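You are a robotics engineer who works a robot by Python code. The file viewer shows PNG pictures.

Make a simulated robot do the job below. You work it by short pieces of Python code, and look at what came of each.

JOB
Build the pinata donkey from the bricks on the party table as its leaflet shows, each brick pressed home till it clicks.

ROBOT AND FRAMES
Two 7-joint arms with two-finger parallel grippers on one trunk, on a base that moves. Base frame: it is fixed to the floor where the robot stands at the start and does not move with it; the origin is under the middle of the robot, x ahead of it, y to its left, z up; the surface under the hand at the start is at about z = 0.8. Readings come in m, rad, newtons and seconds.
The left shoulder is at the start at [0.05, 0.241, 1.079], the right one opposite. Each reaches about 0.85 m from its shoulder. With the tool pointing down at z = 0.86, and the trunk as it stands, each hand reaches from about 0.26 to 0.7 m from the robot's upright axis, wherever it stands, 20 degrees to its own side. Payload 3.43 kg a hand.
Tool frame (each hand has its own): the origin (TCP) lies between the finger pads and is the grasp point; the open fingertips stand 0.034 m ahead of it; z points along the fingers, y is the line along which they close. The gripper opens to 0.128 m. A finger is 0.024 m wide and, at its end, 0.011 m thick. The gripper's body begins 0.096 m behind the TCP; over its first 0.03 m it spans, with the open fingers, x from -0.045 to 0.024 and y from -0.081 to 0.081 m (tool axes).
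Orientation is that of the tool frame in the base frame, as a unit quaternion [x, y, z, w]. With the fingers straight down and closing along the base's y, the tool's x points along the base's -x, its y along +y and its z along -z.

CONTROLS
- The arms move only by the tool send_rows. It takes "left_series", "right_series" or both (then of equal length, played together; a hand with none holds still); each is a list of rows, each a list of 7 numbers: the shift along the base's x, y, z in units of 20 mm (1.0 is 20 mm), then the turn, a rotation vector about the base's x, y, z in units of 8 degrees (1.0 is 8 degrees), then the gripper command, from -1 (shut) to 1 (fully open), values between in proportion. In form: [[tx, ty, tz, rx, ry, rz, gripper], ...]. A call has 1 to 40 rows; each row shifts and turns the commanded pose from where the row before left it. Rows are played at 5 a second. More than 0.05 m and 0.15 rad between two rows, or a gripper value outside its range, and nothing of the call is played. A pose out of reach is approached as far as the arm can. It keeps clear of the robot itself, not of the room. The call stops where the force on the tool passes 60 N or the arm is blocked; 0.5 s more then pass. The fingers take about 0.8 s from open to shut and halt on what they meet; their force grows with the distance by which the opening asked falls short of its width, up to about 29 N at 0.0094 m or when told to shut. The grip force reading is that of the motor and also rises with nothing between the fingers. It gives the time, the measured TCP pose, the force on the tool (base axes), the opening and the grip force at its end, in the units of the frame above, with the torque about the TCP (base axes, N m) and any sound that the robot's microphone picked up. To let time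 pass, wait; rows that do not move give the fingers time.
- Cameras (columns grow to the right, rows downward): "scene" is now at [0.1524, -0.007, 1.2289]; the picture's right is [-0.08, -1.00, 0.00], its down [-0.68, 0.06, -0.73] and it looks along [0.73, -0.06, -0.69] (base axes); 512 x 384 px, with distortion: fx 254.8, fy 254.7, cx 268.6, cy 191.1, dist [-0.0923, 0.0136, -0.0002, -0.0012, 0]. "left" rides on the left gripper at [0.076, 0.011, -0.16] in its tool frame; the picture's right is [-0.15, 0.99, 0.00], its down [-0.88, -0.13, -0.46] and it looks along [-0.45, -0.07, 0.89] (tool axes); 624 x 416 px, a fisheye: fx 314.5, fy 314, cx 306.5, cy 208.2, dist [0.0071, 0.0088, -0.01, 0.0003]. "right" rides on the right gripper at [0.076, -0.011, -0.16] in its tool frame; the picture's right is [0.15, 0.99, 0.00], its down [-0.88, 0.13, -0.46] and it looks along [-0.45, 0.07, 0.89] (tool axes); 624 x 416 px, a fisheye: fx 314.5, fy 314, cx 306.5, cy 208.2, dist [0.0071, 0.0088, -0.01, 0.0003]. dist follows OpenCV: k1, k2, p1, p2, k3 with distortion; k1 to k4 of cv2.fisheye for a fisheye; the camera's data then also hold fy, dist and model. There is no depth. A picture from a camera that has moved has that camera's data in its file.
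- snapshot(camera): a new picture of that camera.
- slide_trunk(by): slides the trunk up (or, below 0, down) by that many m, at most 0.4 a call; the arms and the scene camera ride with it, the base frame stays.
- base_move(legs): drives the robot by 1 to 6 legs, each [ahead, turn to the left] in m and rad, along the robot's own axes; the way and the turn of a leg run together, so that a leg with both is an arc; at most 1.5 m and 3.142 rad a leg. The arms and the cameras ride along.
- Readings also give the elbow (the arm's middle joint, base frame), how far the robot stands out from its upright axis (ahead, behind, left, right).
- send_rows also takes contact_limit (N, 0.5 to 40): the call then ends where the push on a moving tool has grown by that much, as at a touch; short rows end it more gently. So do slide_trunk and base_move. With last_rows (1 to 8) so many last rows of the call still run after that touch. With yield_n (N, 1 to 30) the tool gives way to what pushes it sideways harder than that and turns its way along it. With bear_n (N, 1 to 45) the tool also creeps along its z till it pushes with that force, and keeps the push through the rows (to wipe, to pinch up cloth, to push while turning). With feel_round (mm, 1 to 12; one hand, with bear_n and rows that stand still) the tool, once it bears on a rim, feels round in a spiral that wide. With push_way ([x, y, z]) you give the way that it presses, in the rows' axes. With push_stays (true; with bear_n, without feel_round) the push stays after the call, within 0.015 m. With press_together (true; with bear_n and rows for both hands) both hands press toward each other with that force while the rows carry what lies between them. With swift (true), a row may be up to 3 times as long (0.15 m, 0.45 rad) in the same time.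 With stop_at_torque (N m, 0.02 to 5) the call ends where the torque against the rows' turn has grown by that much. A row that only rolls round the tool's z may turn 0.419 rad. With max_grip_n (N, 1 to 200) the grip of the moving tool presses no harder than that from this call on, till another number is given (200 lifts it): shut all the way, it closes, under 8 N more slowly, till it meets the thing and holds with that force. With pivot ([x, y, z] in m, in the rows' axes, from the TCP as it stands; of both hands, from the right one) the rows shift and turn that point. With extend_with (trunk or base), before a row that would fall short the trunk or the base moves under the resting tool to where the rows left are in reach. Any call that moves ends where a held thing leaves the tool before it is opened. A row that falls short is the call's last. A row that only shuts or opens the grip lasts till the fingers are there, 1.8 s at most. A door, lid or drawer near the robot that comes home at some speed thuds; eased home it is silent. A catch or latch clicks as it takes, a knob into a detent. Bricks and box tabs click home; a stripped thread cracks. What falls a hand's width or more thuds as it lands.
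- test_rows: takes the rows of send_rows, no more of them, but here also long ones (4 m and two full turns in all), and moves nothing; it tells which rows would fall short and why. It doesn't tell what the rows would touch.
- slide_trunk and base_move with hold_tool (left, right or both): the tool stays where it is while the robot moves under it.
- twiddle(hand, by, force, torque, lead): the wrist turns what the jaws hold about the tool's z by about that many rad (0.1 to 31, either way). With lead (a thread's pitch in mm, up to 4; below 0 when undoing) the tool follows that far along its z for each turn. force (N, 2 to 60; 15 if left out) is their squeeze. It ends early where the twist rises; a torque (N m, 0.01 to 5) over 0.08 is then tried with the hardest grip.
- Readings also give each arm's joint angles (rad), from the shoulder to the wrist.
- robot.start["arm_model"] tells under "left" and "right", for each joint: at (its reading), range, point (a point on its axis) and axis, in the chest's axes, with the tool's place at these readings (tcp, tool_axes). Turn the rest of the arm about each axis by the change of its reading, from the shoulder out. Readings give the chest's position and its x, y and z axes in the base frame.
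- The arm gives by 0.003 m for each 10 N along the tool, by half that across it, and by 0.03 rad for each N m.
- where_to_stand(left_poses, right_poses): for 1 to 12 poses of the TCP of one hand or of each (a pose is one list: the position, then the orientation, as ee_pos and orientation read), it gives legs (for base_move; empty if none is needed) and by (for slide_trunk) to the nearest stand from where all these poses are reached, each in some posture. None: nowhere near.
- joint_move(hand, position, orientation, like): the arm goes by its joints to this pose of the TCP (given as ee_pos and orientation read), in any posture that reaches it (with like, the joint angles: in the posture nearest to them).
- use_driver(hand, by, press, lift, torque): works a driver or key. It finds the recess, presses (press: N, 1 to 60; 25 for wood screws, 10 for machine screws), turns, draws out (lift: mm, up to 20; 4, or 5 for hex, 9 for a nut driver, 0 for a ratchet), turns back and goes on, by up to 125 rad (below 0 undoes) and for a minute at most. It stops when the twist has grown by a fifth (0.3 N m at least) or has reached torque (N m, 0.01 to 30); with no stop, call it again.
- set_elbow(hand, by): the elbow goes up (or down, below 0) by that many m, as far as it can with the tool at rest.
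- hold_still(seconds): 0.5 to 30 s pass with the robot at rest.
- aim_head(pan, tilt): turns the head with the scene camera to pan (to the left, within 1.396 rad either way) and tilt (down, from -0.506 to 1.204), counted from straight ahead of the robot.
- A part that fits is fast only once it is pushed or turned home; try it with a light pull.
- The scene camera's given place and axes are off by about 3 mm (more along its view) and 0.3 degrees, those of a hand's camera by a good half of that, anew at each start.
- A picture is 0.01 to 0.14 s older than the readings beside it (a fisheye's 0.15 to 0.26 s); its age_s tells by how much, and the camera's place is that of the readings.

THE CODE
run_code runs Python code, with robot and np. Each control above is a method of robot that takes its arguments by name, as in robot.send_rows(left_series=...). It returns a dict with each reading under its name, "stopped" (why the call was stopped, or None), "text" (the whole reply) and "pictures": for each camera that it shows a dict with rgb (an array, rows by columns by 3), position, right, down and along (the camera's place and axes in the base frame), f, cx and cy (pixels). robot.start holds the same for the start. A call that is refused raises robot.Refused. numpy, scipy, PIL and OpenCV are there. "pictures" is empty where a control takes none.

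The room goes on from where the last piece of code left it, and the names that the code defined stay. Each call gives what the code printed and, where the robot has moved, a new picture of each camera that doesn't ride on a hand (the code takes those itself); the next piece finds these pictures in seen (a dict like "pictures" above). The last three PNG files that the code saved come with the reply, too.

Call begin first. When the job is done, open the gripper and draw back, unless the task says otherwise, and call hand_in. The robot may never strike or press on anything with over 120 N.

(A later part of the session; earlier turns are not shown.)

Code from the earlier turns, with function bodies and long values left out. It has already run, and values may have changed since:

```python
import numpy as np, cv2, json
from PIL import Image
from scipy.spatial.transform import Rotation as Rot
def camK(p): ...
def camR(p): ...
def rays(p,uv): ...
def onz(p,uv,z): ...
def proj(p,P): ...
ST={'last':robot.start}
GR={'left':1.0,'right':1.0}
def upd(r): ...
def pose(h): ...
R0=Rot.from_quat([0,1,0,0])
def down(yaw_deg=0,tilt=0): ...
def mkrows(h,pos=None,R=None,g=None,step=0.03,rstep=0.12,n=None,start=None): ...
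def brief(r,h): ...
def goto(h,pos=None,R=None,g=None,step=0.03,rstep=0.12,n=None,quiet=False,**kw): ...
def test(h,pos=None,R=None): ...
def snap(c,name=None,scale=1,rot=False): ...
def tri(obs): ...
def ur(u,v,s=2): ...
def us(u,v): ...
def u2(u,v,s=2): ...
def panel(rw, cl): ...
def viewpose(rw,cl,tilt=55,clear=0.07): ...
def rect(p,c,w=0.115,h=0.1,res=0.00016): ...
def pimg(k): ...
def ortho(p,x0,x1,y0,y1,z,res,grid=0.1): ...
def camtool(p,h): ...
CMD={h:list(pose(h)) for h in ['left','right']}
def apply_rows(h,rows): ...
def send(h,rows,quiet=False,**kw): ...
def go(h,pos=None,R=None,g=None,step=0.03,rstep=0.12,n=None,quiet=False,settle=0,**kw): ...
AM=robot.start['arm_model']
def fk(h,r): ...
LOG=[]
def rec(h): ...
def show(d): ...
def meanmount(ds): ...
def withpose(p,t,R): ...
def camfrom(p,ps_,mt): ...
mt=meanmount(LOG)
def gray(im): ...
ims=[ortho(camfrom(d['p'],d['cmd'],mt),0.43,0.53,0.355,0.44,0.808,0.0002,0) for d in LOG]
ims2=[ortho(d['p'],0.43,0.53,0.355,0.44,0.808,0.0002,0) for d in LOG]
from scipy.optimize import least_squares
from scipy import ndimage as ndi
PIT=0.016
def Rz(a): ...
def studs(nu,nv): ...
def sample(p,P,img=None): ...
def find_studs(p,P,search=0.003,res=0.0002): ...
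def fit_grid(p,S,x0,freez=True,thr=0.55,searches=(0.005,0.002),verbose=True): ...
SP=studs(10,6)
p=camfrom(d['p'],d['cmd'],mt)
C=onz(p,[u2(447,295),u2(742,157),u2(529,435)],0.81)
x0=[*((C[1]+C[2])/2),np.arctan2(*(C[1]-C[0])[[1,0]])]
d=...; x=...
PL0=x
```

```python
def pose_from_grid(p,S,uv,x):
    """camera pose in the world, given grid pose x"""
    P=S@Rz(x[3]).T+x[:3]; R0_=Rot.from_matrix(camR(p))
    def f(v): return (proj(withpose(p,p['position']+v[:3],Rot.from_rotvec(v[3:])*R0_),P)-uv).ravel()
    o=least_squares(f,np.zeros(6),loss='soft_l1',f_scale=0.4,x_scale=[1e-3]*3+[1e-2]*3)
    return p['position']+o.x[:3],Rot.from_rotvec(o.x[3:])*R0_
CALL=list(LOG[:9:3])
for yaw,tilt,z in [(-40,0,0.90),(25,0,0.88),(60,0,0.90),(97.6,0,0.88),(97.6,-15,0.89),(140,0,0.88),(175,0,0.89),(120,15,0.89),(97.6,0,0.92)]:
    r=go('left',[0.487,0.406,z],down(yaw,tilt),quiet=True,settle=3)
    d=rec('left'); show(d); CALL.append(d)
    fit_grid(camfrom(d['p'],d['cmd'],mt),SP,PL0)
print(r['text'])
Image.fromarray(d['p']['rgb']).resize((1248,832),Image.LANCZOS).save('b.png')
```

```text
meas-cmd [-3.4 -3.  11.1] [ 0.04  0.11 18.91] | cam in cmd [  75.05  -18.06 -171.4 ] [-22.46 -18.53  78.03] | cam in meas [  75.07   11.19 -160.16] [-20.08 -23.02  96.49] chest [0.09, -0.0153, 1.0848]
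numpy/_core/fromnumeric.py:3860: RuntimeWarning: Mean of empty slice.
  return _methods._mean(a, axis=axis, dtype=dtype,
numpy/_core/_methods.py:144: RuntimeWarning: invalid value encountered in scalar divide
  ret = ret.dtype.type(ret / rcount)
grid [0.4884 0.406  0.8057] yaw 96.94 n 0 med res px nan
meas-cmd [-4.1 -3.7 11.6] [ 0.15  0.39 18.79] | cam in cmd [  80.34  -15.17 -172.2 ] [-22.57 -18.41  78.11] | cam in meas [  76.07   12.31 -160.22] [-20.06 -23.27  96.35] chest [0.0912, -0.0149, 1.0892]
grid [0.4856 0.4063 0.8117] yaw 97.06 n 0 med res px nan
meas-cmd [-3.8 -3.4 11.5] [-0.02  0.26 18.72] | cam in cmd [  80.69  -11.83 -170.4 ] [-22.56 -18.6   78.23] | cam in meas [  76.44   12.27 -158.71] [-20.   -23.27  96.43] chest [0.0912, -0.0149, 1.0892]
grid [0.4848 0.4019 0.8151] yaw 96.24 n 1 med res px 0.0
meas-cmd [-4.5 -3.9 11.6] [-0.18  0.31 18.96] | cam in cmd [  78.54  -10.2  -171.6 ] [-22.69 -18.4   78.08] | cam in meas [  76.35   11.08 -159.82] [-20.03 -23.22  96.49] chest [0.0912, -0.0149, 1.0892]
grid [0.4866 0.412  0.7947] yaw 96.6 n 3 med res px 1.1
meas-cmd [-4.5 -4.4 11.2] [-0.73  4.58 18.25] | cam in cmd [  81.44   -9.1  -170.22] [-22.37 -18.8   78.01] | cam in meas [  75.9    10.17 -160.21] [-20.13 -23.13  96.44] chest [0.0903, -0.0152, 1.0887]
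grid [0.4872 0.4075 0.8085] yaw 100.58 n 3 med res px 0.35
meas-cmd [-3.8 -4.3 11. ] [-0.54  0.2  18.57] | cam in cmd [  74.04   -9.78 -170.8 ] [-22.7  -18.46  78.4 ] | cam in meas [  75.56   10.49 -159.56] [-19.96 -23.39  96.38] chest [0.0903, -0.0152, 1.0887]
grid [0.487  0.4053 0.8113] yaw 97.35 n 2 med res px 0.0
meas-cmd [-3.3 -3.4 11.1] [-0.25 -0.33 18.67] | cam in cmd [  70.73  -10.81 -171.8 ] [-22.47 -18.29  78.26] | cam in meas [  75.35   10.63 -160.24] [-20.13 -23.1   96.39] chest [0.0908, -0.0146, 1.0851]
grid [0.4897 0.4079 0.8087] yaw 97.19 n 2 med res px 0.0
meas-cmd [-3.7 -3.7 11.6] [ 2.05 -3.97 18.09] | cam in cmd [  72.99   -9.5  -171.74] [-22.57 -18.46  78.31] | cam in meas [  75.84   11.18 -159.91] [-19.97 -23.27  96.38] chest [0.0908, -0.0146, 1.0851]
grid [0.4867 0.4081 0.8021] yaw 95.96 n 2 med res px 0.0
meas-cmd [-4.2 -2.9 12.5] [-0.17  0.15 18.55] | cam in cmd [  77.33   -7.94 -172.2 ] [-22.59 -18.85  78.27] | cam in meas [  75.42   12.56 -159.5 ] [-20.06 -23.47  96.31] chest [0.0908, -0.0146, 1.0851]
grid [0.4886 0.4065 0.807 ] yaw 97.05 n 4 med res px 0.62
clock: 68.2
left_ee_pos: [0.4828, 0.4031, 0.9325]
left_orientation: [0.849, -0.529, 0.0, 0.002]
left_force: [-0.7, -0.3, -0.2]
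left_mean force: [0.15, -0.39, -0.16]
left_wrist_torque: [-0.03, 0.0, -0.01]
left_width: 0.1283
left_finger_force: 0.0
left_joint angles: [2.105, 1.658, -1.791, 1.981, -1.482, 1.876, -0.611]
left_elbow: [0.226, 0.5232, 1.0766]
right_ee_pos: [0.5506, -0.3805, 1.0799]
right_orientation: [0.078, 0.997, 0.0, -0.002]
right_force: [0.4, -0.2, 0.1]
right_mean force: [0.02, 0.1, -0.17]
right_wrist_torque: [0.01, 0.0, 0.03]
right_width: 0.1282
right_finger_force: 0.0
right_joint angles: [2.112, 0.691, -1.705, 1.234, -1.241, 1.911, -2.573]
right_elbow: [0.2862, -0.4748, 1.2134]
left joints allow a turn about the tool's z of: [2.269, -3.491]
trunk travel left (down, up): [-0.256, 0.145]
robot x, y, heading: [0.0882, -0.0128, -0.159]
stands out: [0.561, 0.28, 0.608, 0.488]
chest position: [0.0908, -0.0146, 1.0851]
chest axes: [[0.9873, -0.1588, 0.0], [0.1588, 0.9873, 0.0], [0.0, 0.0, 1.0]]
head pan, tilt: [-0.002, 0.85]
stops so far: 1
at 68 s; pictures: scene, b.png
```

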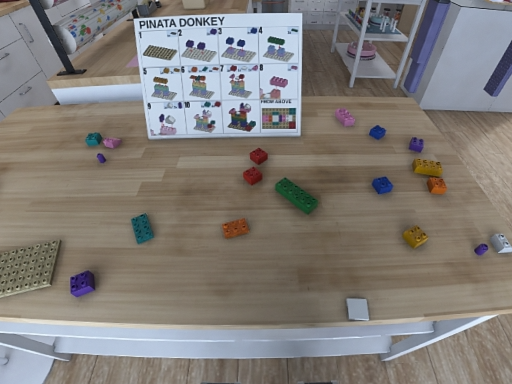

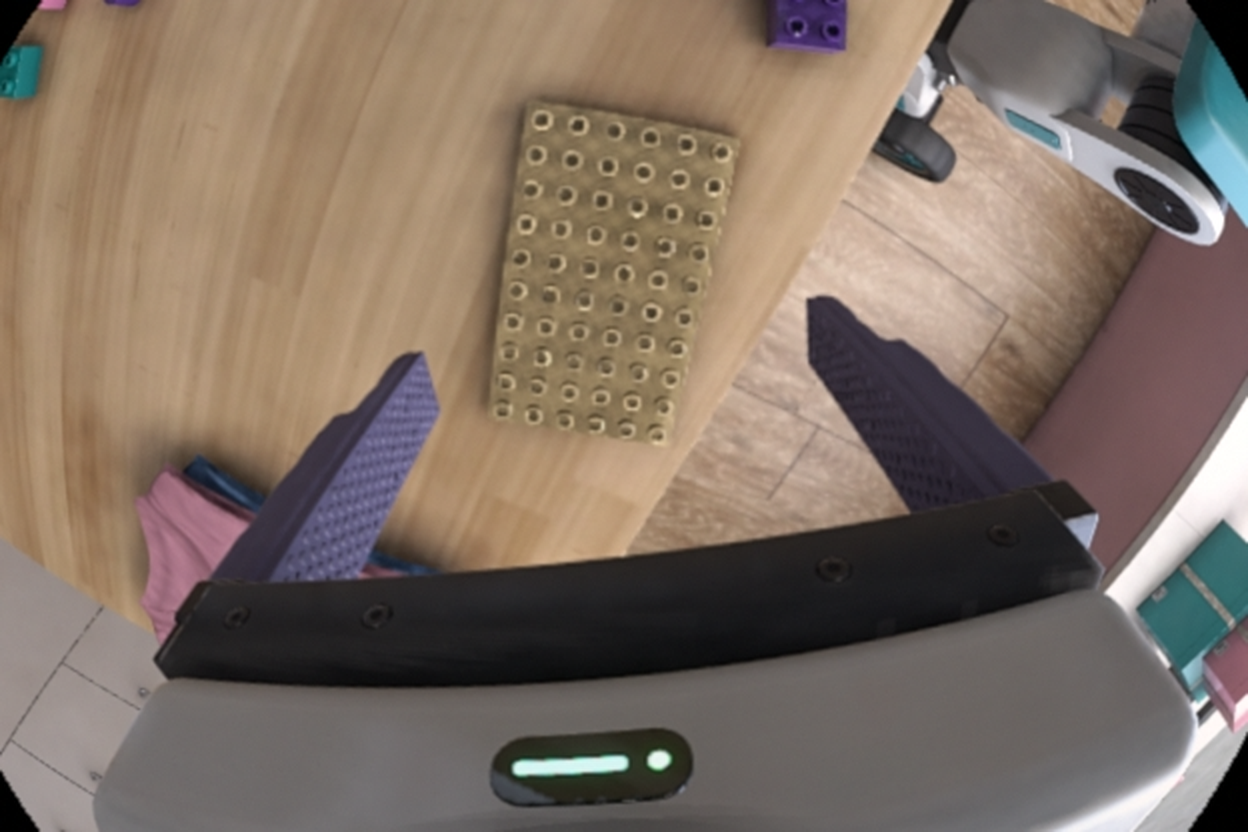

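```python
STD=('clock:','left_','right_','trunk travel','robot x, y','stands out','chest ','head pan','stops so far')
def extra(r): return [l for l in r['text'].split('\n') if l and not l.startswith(STD) and 'joints allow' not in l]
def brief(r,h):
    q=Rot.from_quat(r[h+'_orientation']); e=(q*R0.inv()).as_euler('xyz',degrees=True)
    print(h,'t',r.get('clock'),'pos',np.array(r[h+'_ee_pos']),'eul',e.round(2),'F',r.get(h+'_mean force',r[h+'_force']),'T',r[h+'_wrist_torque'],'w',r[h+'_width'],'gf',r[h+'_finger_force'])
class Short(Exception): pass
def send(h,rows,quiet=False,strict=True,**kw):
    r=None
    for i in range(0,len(rows),40):
        r=upd(robot.send_rows(**{h+'_series':rows[i:i+40]},**kw))
        GR[h]=rows[min(i+39,len(rows)-1)][6]
        apply_rows(h,rows[i:i+40])
        ex=extra(r)
        if ex: print('  >>',ex)
        m,Rm=pose(h); dp=np.linalg.norm(m-CMD[h][0]); da=np.degrees((Rm*CMD[h][1].inv()).magnitude())
        bad=bool(r['stopped']) or 'measured one' in r['text'] or dp>0.005 or da>2.0
        if bad:
            print('  resync',round(dp*1000,1),'mm',round(da,1),'deg')
            CMD[h]=list(pose(h))
            if strict and not kw:
                brief(r,h); raise Short()
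            break
    if not quiet: brief(r,h)
    return r
new=CALL[3:]
dp=np.mean([d['meas'][0]-d['cmd'][0] for d in new],0); dR=Rot.concatenate([d['cmd'][1].inv()*d['meas'][1] for d in new]).mean()
for d in new: d['cmd']=(d['cmd'][0]+dp,d['cmd'][1]*dR)
CMD['left']=[CMD['left'][0]+dp,CMD['left'][1]*dR]
old=LOG[:9]
dp=np.mean([d['meas'][0]-d['cmd'][0] for d in old],0); dR=Rot.concatenate([d['cmd'][1].inv()*d['meas'][1] for d in old]).mean()
for d in old: d['cmd']=(d['cmd'][0]+dp,d['cmd'][1]*dR)
mt=meanmount(CALL); print(mt[0],np.degrees(mt[1].as_rotvec()))
def calib(ds,mt,X0,S=SP):
    obs=[]
    for d in ds:
        x,g,uv=fit_grid(camfrom(d['p'],d['cmd'],mt),S,X0); obs.append((d,g,uv))
    def f(v):
        m=(mt[0]+v[:3],mt[1]*Rot.from_rotvec(v[3:6])); out=[]
        for k,(d,g,uv) in enumerate(obs):
            e=v[10+6*k:16+6*k]
            ps_=(d['cmd'][0]+e[:3],Rot.from_rotvec(e[3:])*d['cmd'][1])
            out.append((proj(camfrom(d['p'],ps_,m),S[g]@Rz(v[9]).T+v[6:9])-uv).ravel()/0.25)
            out.append(e[:3]/0.0004); out.append(e[3:]/0.002)
        out.append(v[:3]/0.002); out.append(v[3:6]/0.004)
        return np.concatenate(out)
    v0=np.r_[np.zeros(6),X0,np.zeros(6*len(obs))]
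    o=least_squares(f,v0,x_scale=1e-3); v=o.x
    sd=np.sqrt(np.diag(np.linalg.inv(o.jac.T@o.jac)))
    print('dmount mm',v[:3]*1000,'deg',np.degrees(v[3:6]),'sd',sd[:3]*1000,np.degrees(sd[3:6]),'grid',v[6:10],sd[6:9]*1000)
    E=v[10:].reshape(-1,6); print(np.c_[E[:,:3]*1000,np.degrees(E[:,3:])].round(2))
    return (mt[0]+v[:3],mt[1]*Rot.from_rotvec(v[3:6])),v[6:10]
MT={}
MT['left'],PL0=calib(CALL,mt,PL0)
```

```text
[ 0.076   0.0116 -0.1596] [-20.0581 -23.2098  96.4238]
grid [0.4878 0.4055 0.8091] yaw 97.62 n 59 med res px 0.19
grid [0.4872 0.4064 0.8084] yaw 97.62 n 60 med res px 0.18
grid [0.4872 0.4054 0.8094] yaw 97.67 n 58 med res px 0.18
grid [0.4874 0.4059 0.8066] yaw 97.24 n 60 med res px 0.2
grid [0.4868 0.4054 0.8084] yaw 97.37 n 59 med res px 0.18
grid [0.4864 0.4048 0.8089] yaw 97.59 n 60 med res px 0.2
grid [0.4872 0.4042 0.809 ] yaw 97.34 n 60 med res px 0.22
grid [0.4866 0.4041 0.8088] yaw 97.46 n 59 med res px 0.24
grid [0.4875 0.4037 0.8095] yaw 97.74 n 59 med res px 0.16
grid [0.4885 0.4039 0.8091] yaw 97.84 n 58 med res px 0.21
grid [0.4875 0.4039 0.8087] yaw 97.81 n 59 med res px 0.19
grid [0.4866 0.4036 0.8087] yaw 97.77 n 57 med res px 0.22
dmount mm [-1.2887 -1.4787 -0.3126] deg [0.2164 0.0305 0.1491] sd [0.2693 0.3834 1.0064] [0.0577 0.108  0.1843] grid [0.4877 0.4048 0.8086 1.7009] [0.1366 0.1358 1.0028]
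[[-0.39  0.16 -0.37  0.11 -0.06  0.  ]
 [ 0.22 -0.62  0.25  0.01 -0.07 -0.02]
 [ 0.15  0.24 -0.56  0.09 -0.08 -0.05]
 [ 0.16  0.22  1.74 -0.14 -0.14  0.33]
 [-0.16  0.04  0.3  -0.11 -0.02  0.18]
 [ 0.08 -0.03 -0.1  -0.1  -0.06 -0.04]
 [-0.23 -0.14 -0.1  -0.13  0.03  0.23]
 [ 0.14 -0.05  0.13 -0.04 -0.08  0.12]
 [ 0.15 -0.03 -0.73 -0.06 -0.04 -0.12]
 [-0.29  0.06 -0.44 -0.04 -0.07 -0.23]
 [-0.08 -0.2  -0.08 -0.03  0.05 -0.2 ]
 [ 0.25  0.35 -0.02  0.05 -0.01 -0.18]]
at 68 s; pictures: none, as the robot has not moved
```

```python
go('left',[0.60,0.38,0.87],down(97.5),g=-0.6)
go('left',[0.60,0.38,0.840],settle=2)
for k in range(12):
    z=CMD['left'][0][2]-(0.002 if k==0 else 0.001)
    r=go('left',[0.60,0.38,z],settle=3,quiet=True)
    print(round(z,4),r['left_ee_pos'][2],r['left_mean force'],r['left_wrist_torque'])
    if abs(r['left_mean force'][2])>5: break
go('left',[0.60,0.38,0.88])
```

```text
left t 69.7 pos [0.601  0.3805 0.8693] eul [ 0.23 -0.26 97.7 ] F [0.4, 0.2, 0.3] T [0.01, -0.04, 0.0] w 0.0257 gf 0.1
left t 70.6 pos [0.6007 0.381  0.8386] eul [ 0.14 -0.33 97.7 ] F [0.19, 0.18, -0.41] T [-0.02, -0.02, 0.02] w 0.0257 gf 0.1
0.838 0.8388 [-0.12, -0.45, -0.41] [0.0, 0.0, -0.01]
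0.837 0.8367 [0.18, -0.06, -0.48] [0.01, 0.01, 0.0]
0.836 0.8359 [0.02, 0.17, -0.08] [-0.02, -0.03, -0.01]
0.835 0.835 [0.01, 0.21, 0.17] [-0.01, 0.0, 0.01]
0.834 0.8348 [0.07, -0.13, 0.13] [0.0, -0.01, -0.01]
0.833 0.8345 [-0.06, 0.12, 1.45] [0.0, 0.03, 0.02]
0.832 0.8345 [0.99, 0.26, 4.31] [-0.03, 0.0, 0.03]
0.831 0.8345 [0.13, 1.05, 6.48] [-0.02, 0.1, 0.01]
left t 78.6 pos [0.5987 0.3789 0.8802] eul [-0.01 -0.16 97.62] F [-0.5, -0.2, -0.1] T [-0.02, -0.01, -0.01] w 0.0254 gf 0.0
at 79 s; pictures: scene
```

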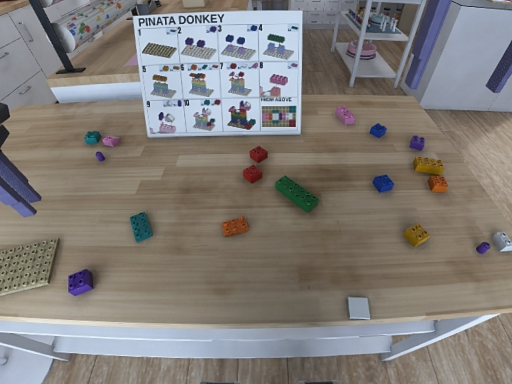

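```python
def gw(w): return float(np.clip(w/0.128*2-1,-1,1))
def grip(h,g,n=4,**kw): return send(h,[[0,0,0,0,0,0,g]]*n,**kw)
go('left',[0.4877,0.4048,0.88],down(97.5),g=1.0)
test('left',[0.44,-0.15,0.88],down(81))
go('left',[0.4877,0.4048,0.845],settle=1)
go('left',[0.4877,0.4048,0.8355],step=0.005,settle=2)
grip('left',-1,max_grip_n=20,n=6)
snap('left','a.png',2)
```

```text
left t 80.1 pos [0.4873 0.4041 0.8804] eul [-0.32  0.02 97.54] F [0.1, -0.1, -0.2] T [-0.02, 0.01, -0.01] w 0.1281 gf 0.1
every row is in reach
left t 80.9 pos [0.4872 0.405  0.8452] eul [-0.32  0.02 97.54] F [0.1, -0.2, 0.3] T [0.03, 0.01, 0.01] w 0.1281 gf 0.1
  resync 6.8 mm 1.8 deg
left t 82.1 pos [0.4878 0.4046 0.8423] eul [-1.79 -0.04 97.54] F [-3.76, 1.28, 12.29] T [0.07, -0.75, 0.05] w 0.1275 gf 0.1
Traceback (most recent call last):
  File "code21", line 7, in <module>
    go('left',[0.4877,0.4048,0.8355],step=0.005,settle=2)
    ~~^^^^^^^^^^^^^^^^^^^^^^^^^^^^^^^^^^^^^^^^^^^^^^^^^^^
  File "code15", line 21, in go
    return send(h,rows,quiet=quiet,**kw)
  File "code19", line 22, in send
    brief(r,h); raise Short()
                ^^^^^^^^^^^^^
Short
at 82 s; pictures: scene
```

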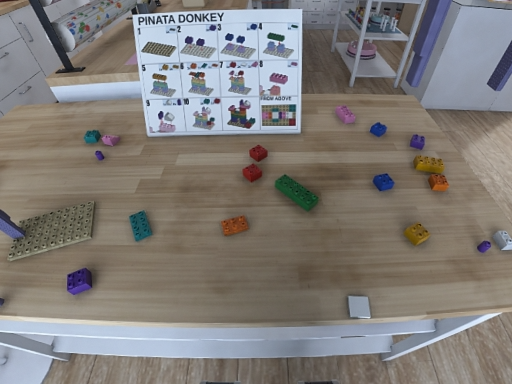

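```python
print(ST['last']['text'])
CMD['left']=[np.array([0.4877,0.4048,0.8355]),down(97.5)]
go('left',[0.4877,0.4048,0.90],settle=3)
d=rec('left'); show(d)
p=camfrom(d['p'],d['cmd'],MT['left'])
Image.fromarray(d['p']['rgb']).resize((1248,832),Image.LANCZOS).save('a.png')
Image.fromarray(ortho(p,0.40,0.70,0.25,0.55,0.8086,0.0004,0.05)).save('b.png')
```

```text
clock: 82.1
left_ee_pos: [0.4878, 0.4046, 0.8423]
left_orientation: [0.752, -0.659, 0.01, -0.012]
left_force: [-4.1, 1.2, 13.6]
left_mean force: [-3.76, 1.28, 12.29]
left_wrist_torque: [0.07, -0.75, 0.05]
left_width: 0.1275
left_finger_force: 0.1
left_joint angles: [1.951, 1.712, -1.904, 2.026, -1.616, 1.609, -0.96]
left_elbow: [0.2078, 0.5255, 1.0561]
right_ee_pos: [0.5505, -0.3806, 1.0807]
right_orientation: [0.078, 0.997, 0.0, -0.002]
right_force: [0.7, -1.2, 0.4]
right_mean force: [0.33, -0.03, 0.17]
right_wrist_torque: [0.02, -0.04, 0.02]
right_width: 0.1282
right_finger_force: 0.0
right_joint angles: [2.124, 0.677, -1.702, 1.208, -1.237, 1.93, -2.581]
right_elbow: [0.2885, -0.4699, 1.2068]
left joints allow a turn about the tool's z of: [1.92, -3.84]
trunk travel left (down, up): [-0.246, 0.155]
robot x, y, heading: [0.0882, -0.0128, -0.159]
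stands out: [0.56, 0.28, 0.608, 0.485]
chest position: [0.0891, -0.0158, 1.0751]
chest axes: [[0.9873, -0.1586, 0.0012], [0.1586, 0.9873, 0.001], [-0.0013, -0.0008, 1.0]]
head pan, tilt: [-0.002, 0.85]
stops so far: 1
left t 83.4 pos [0.4864 0.4051 0.8997] eul [-0.01 -0.16 97.54] F [-0.18, 0.25, 0.62] T [0.0, 0.0, -0.01] w 0.1278 gf 0.1
meas-cmd [-1.3  0.3 -0.3] [0.16 0.01 0.04] | cam in cmd [  74.98   11.99 -160.1 ] [-20.18 -23.37  96.44] | cam in meas [  74.98   10.76 -160.61] [-20.04 -23.26  96.5 ] chest [0.0904, -0.0145, 1.0739]
at 83 s; pictures: scene, a.png, b.png
```

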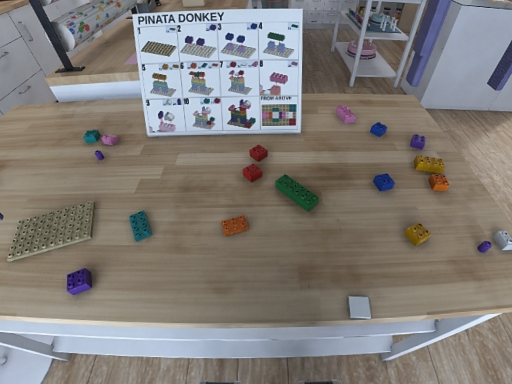

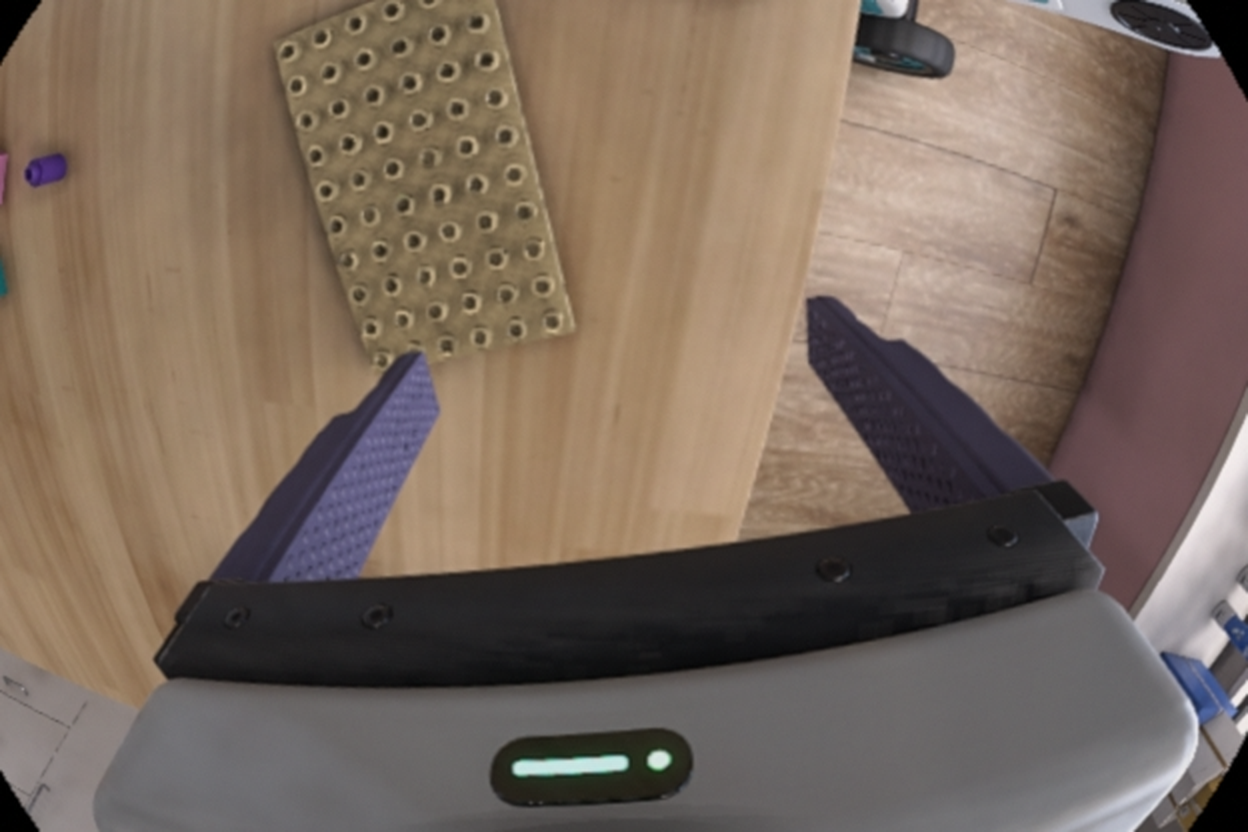

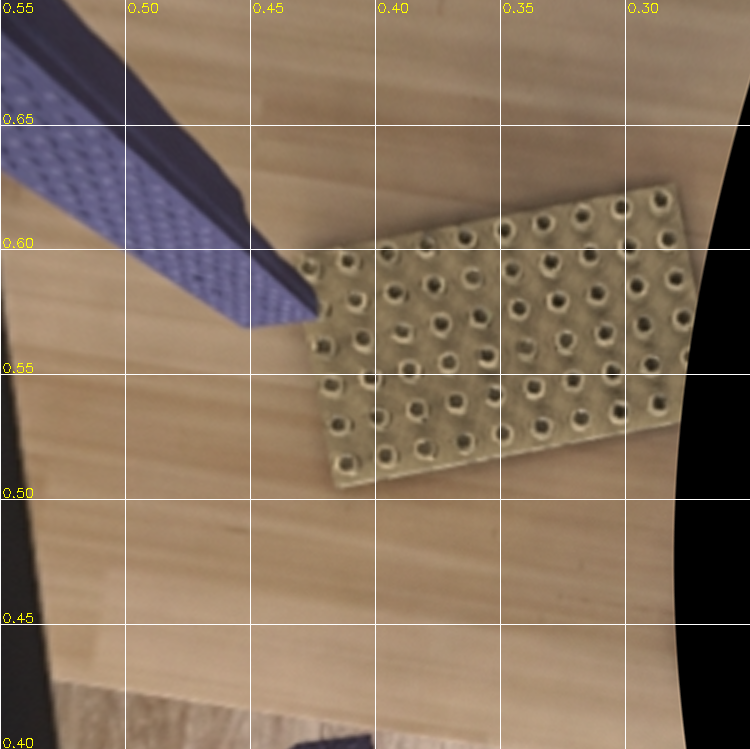

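```python
def look(h,name=None):
    d=rec(h); p=camfrom(d['p'],d['cmd'],MT[h]); d['c']=p
    if name: Image.fromarray(p['rgb']).resize((1248,832),Image.LANCZOS).save(name)
    return p
x,_,_=fit_grid(p,SP,[0.5668,0.349,0.8086,np.radians(100.9)])
go('left',[x[0],x[1],0.89],down(np.degrees(x[3])),settle=2)
x,g,_=fit_grid(look('left'),SP,x)
go('left',[x[0],x[1],0.852],down(np.degrees(x[3])),settle=3)
x,g,_=fit_grid(look('left','a.png'),SP,x)
```

```text
grid [0.5673 0.3486 0.808 ] yaw 100.87 n 57 med res px 0.24
left t 84.8 pos [0.5674 0.3483 0.8898] eul [  0.31  -0.19 100.71] F [0.69, 0.2, -0.05] T [0.02, 0.0, 0.0] w 0.1278 gf 0.2
grid [0.5675 0.3499 0.8086] yaw 101.0 n 60 med res px 0.26
left t 85.8 pos [0.5684 0.3497 0.8526] eul [  0.15  -0.18 100.71] F [-0.1, 0.02, -0.15] T [0.02, 0.0, -0.01] w 0.1278 gf 0.2
grid [0.5672 0.3502 0.8084] yaw 101.14 n 60 med res px 0.2
at 86 s; pictures: scene, a.png
```

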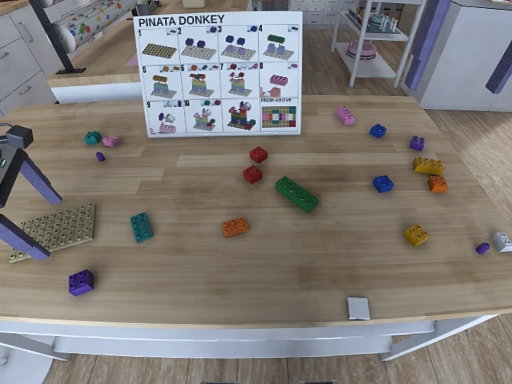

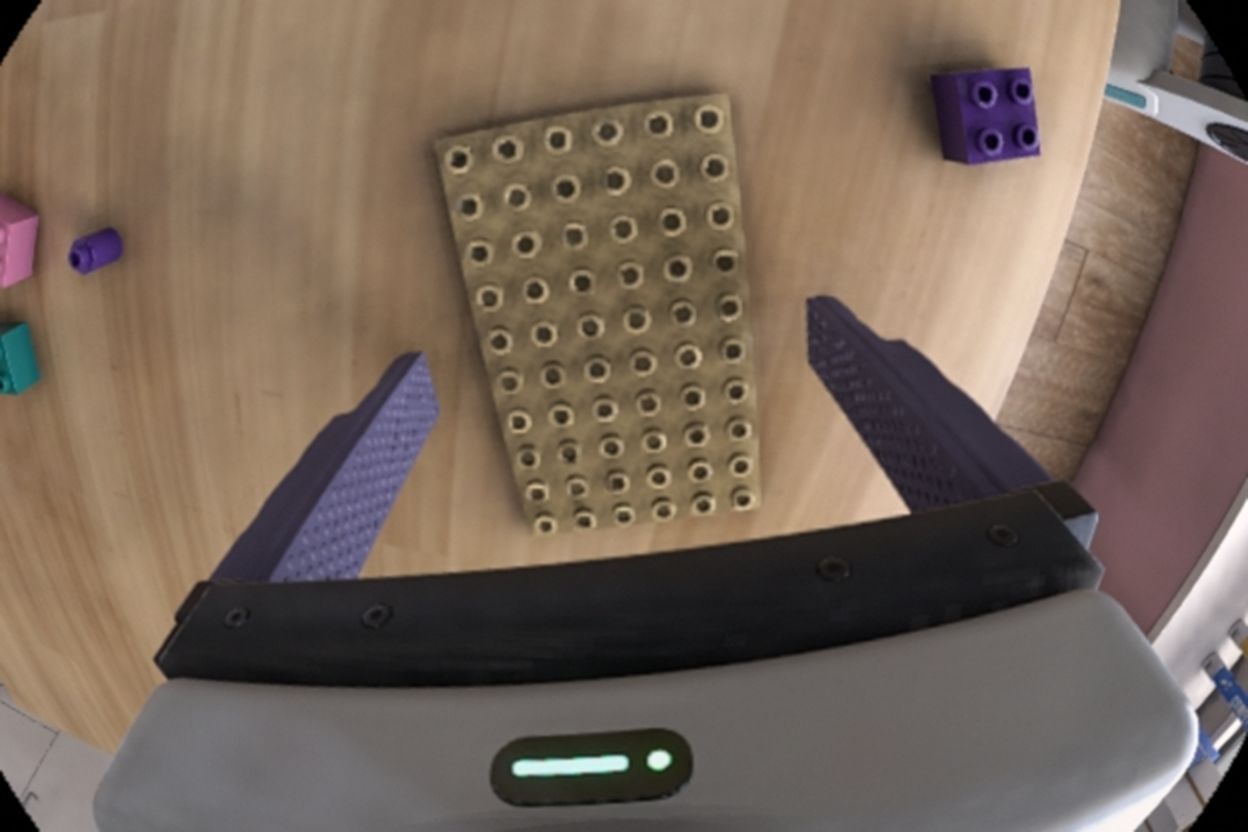

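```python
r=go('left',[x[0],x[1],0.8355],down(np.degrees(x[3])),step=0.005,settle=2,contact_limit=5)
if not r['stopped']:
    grip('left',-1,max_grip_n=22,n=6)
    go('left',[x[0],x[1],0.86],step=0.008,settle=2)
    fit_grid(look('left','a.png'),SP,x+[0,0,0.0245,0])
```

```text
left t 87.2 pos [0.5676 0.3504 0.8364] eul [  0.15  -0.18 100.71] F [-0.25, 0.48, -0.12] T [0.0, -0.01, -0.04] w 0.1278 gf 0.0
left t 89.8 pos [0.566  0.3523 0.8366] eul [ -0.26  -0.22 100.87] F [-0.08, 0.1, -0.11] T [-0.05, 0.01, 0.0] w 0.0948 gf 19.7
left t 91.1 pos [0.5673 0.3496 0.8618] eul [ -0.26  -0.22 100.87] F [0.34, 0.36, -0.48] T [-0.01, -0.03, 0.04] w 0.0948 gf 20.4
grid [0.5673 0.3491 0.8324] yaw 100.88 n 58 med res px 0.18
at 91 s; pictures: scene, a.png
```

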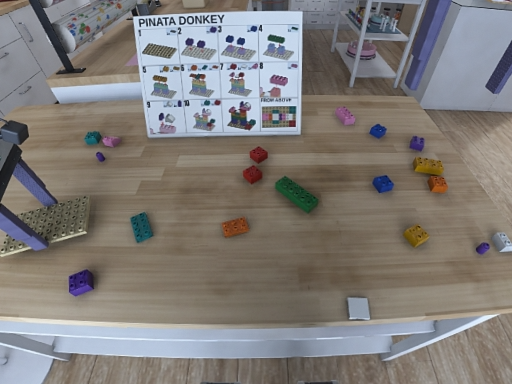

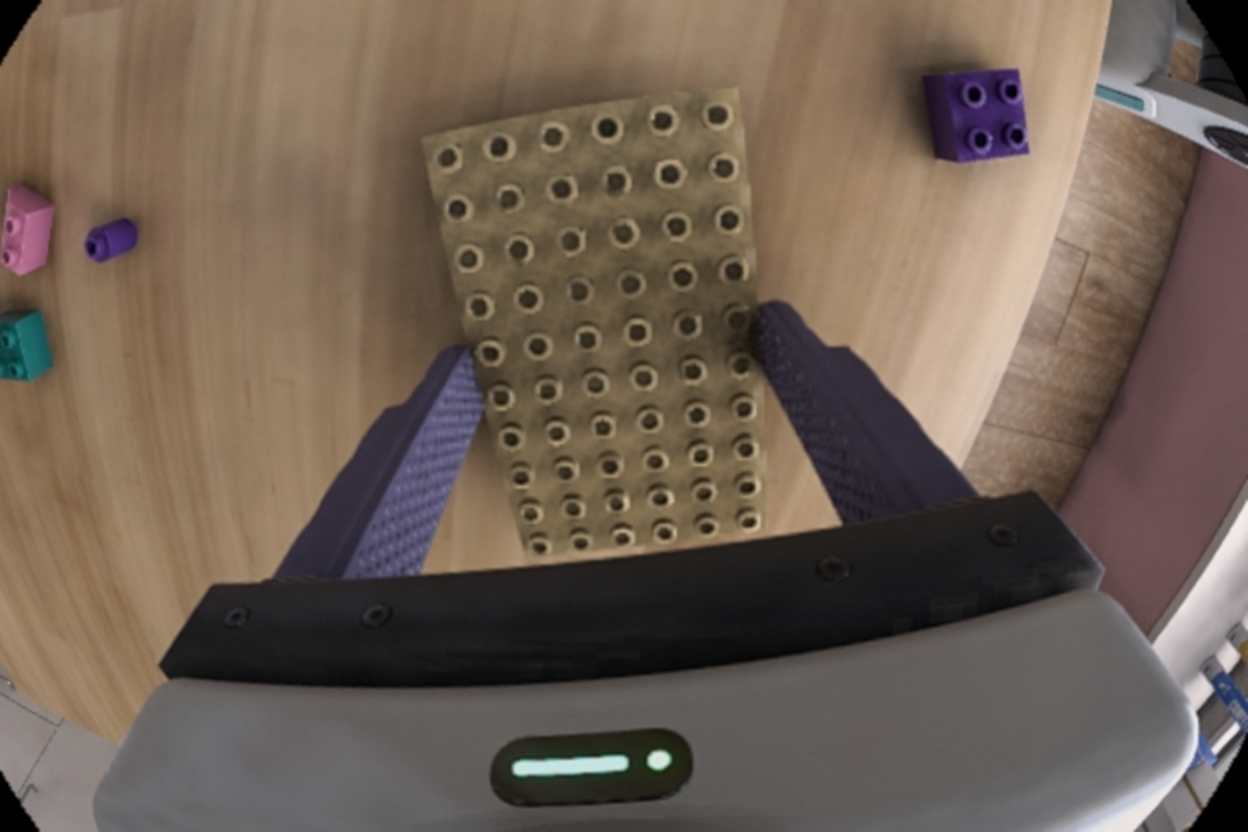

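```python
CMD['right']=list(pose('right'))
go('right',[0.50,-0.48,1.05],down(-9))
go('left',[x[0],x[1],0.88],step=0.01)
go('left',[0.44,-0.14,0.88],down(81),step=0.02)
go('left',[0.44,-0.14,0.846],step=0.01,settle=2)
p=look('left','a.png')
```

```text
right t 92.4 pos [ 0.4999 -0.4811  1.0511] eul [ 0.11  0.01 -8.95] F [-0.1, 0.5, 0.2] T [-0.03, 0.04, -0.01] w 0.1282 gf 0.0
left t 93.5 pos [0.5665 0.3505 0.8808] eul [ -0.26  -0.22 100.87] F [0.1, 0.1, 0.3] T [-0.03, -0.02, -0.01] w 0.0948 gf 19.9
left t 99.2 pos [ 0.4401 -0.1412  0.8804] eul [ 0.07  0.09 81.24] F [0.9, 0.1, -0.2] T [-0.01, 0.02, -0.01] w 0.0948 gf 19.9
left t 100.5 pos [ 0.4387 -0.1409  0.846 ] eul [ 0.07  0.09 81.24] F [0.26, -0.08, -0.79] T [0.03, -0.01, 0.01] w 0.0948 gf 19.1
at 101 s; pictures: scene, a.png
```

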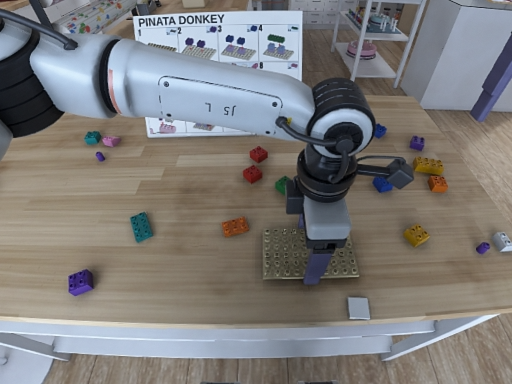

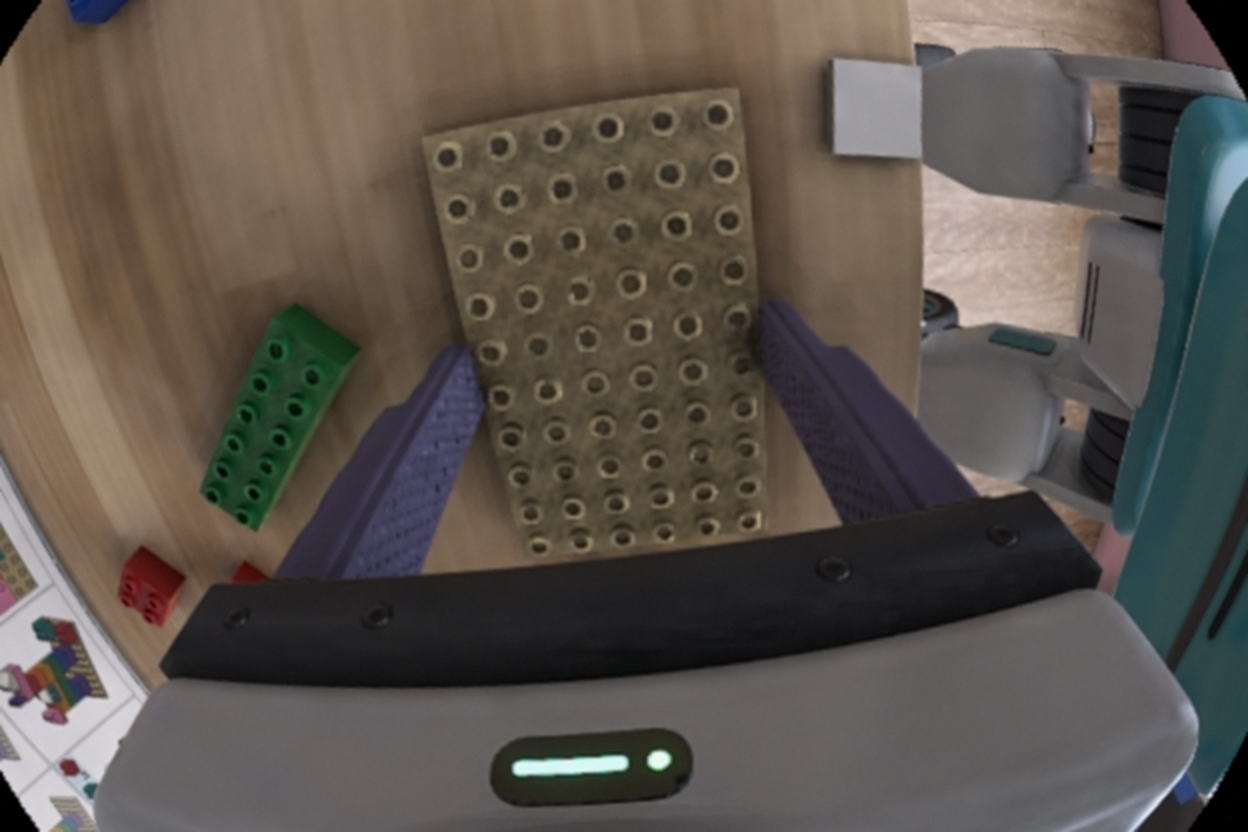

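```python
go('left',[0.44,-0.14,0.8358],step=0.004,settle=2)
grip('left',gw(0.115))
go('left',[0.44,-0.14,0.89],step=0.015,settle=2)
PL,_,_=fit_grid(look('left'),SP,[0.44,-0.14,0.8086,np.radians(81)])
go('left',[0.44,0.255,0.90],down(30),g=1,settle=2)
p=look('left','a.png')
```

```text
left t 101.7 pos [ 0.4404 -0.1405  0.8368] eul [ 0.07  0.09 81.24] F [0.27, 0.19, -0.61] T [0.07, -0.01, -0.01] w 0.0948 gf 19.8
left t 103.1 pos [ 0.4404 -0.1405  0.8368] eul [ 0.07  0.09 81.24] F [-0.18, -0.02, -0.07] T [0.0, -0.01, -0.03] w 0.1147 gf 0.2
left t 104.4 pos [ 0.4387 -0.1402  0.8917] eul [ 0.07  0.09 81.24] F [0.1, 0.37, -0.27] T [-0.01, 0.01, 0.01] w 0.1147 gf 0.2
grid [ 0.4398 -0.1413  0.8083] yaw 80.8 n 60 med res px 0.2
left t 107.9 pos [0.4388 0.2524 0.8994] eul [-0.11  0.03 30.02] F [0.2, 0.37, 0.06] T [-0.01, -0.01, 0.01] w 0.128 gf 0.0
at 108 s; pictures: scene, a.png
```

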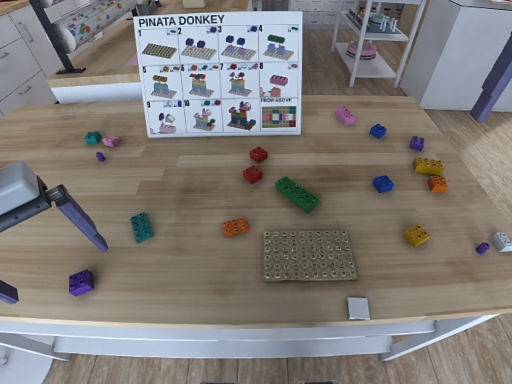

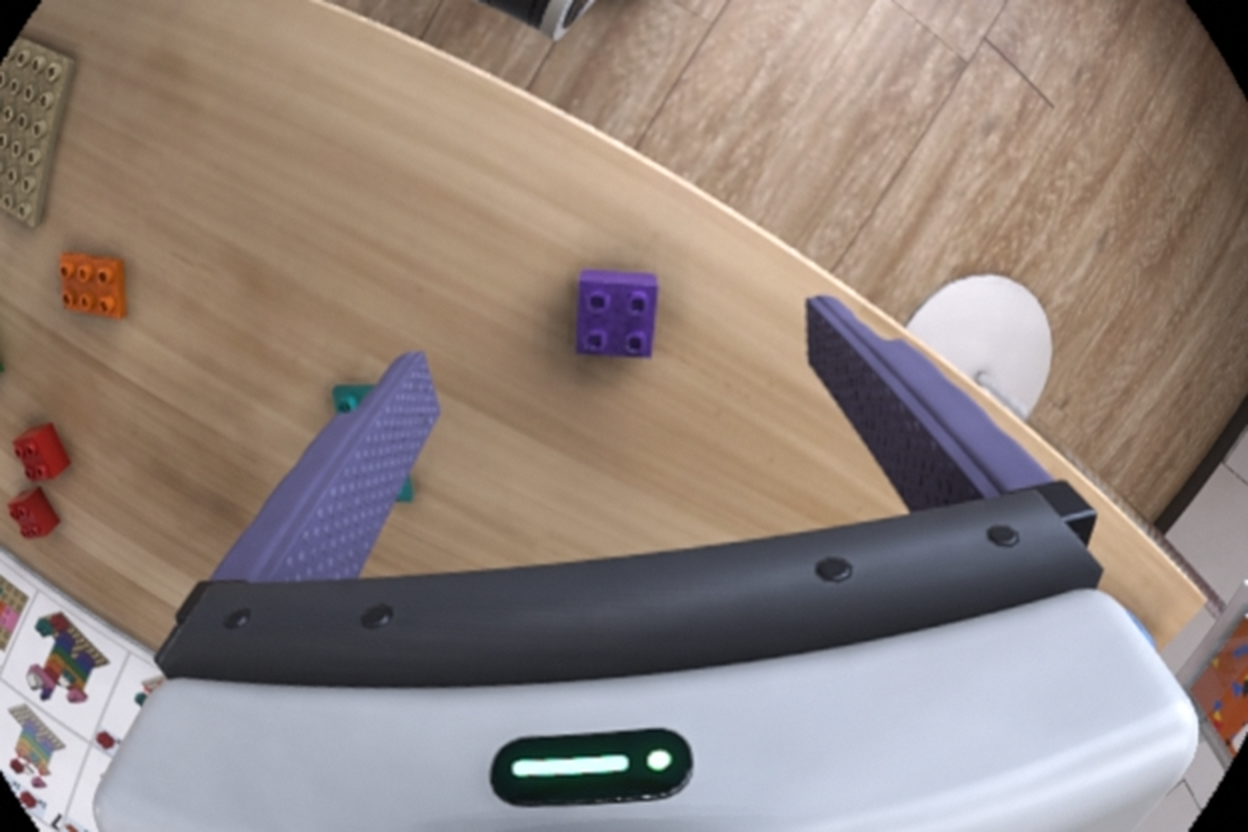

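```python
from scipy.spatial import ConvexHull
from scipy.optimize import minimize
from matplotlib.path import Path as MPath
```

```text
Traceback (most recent call last):
  File "code27", line 4, in <module>
    from matplotlib.path import Path as MPath
ModuleNotFoundError: No module named 'matplotlib'
at 108 s; pictures: none, as the robot has not moved
```

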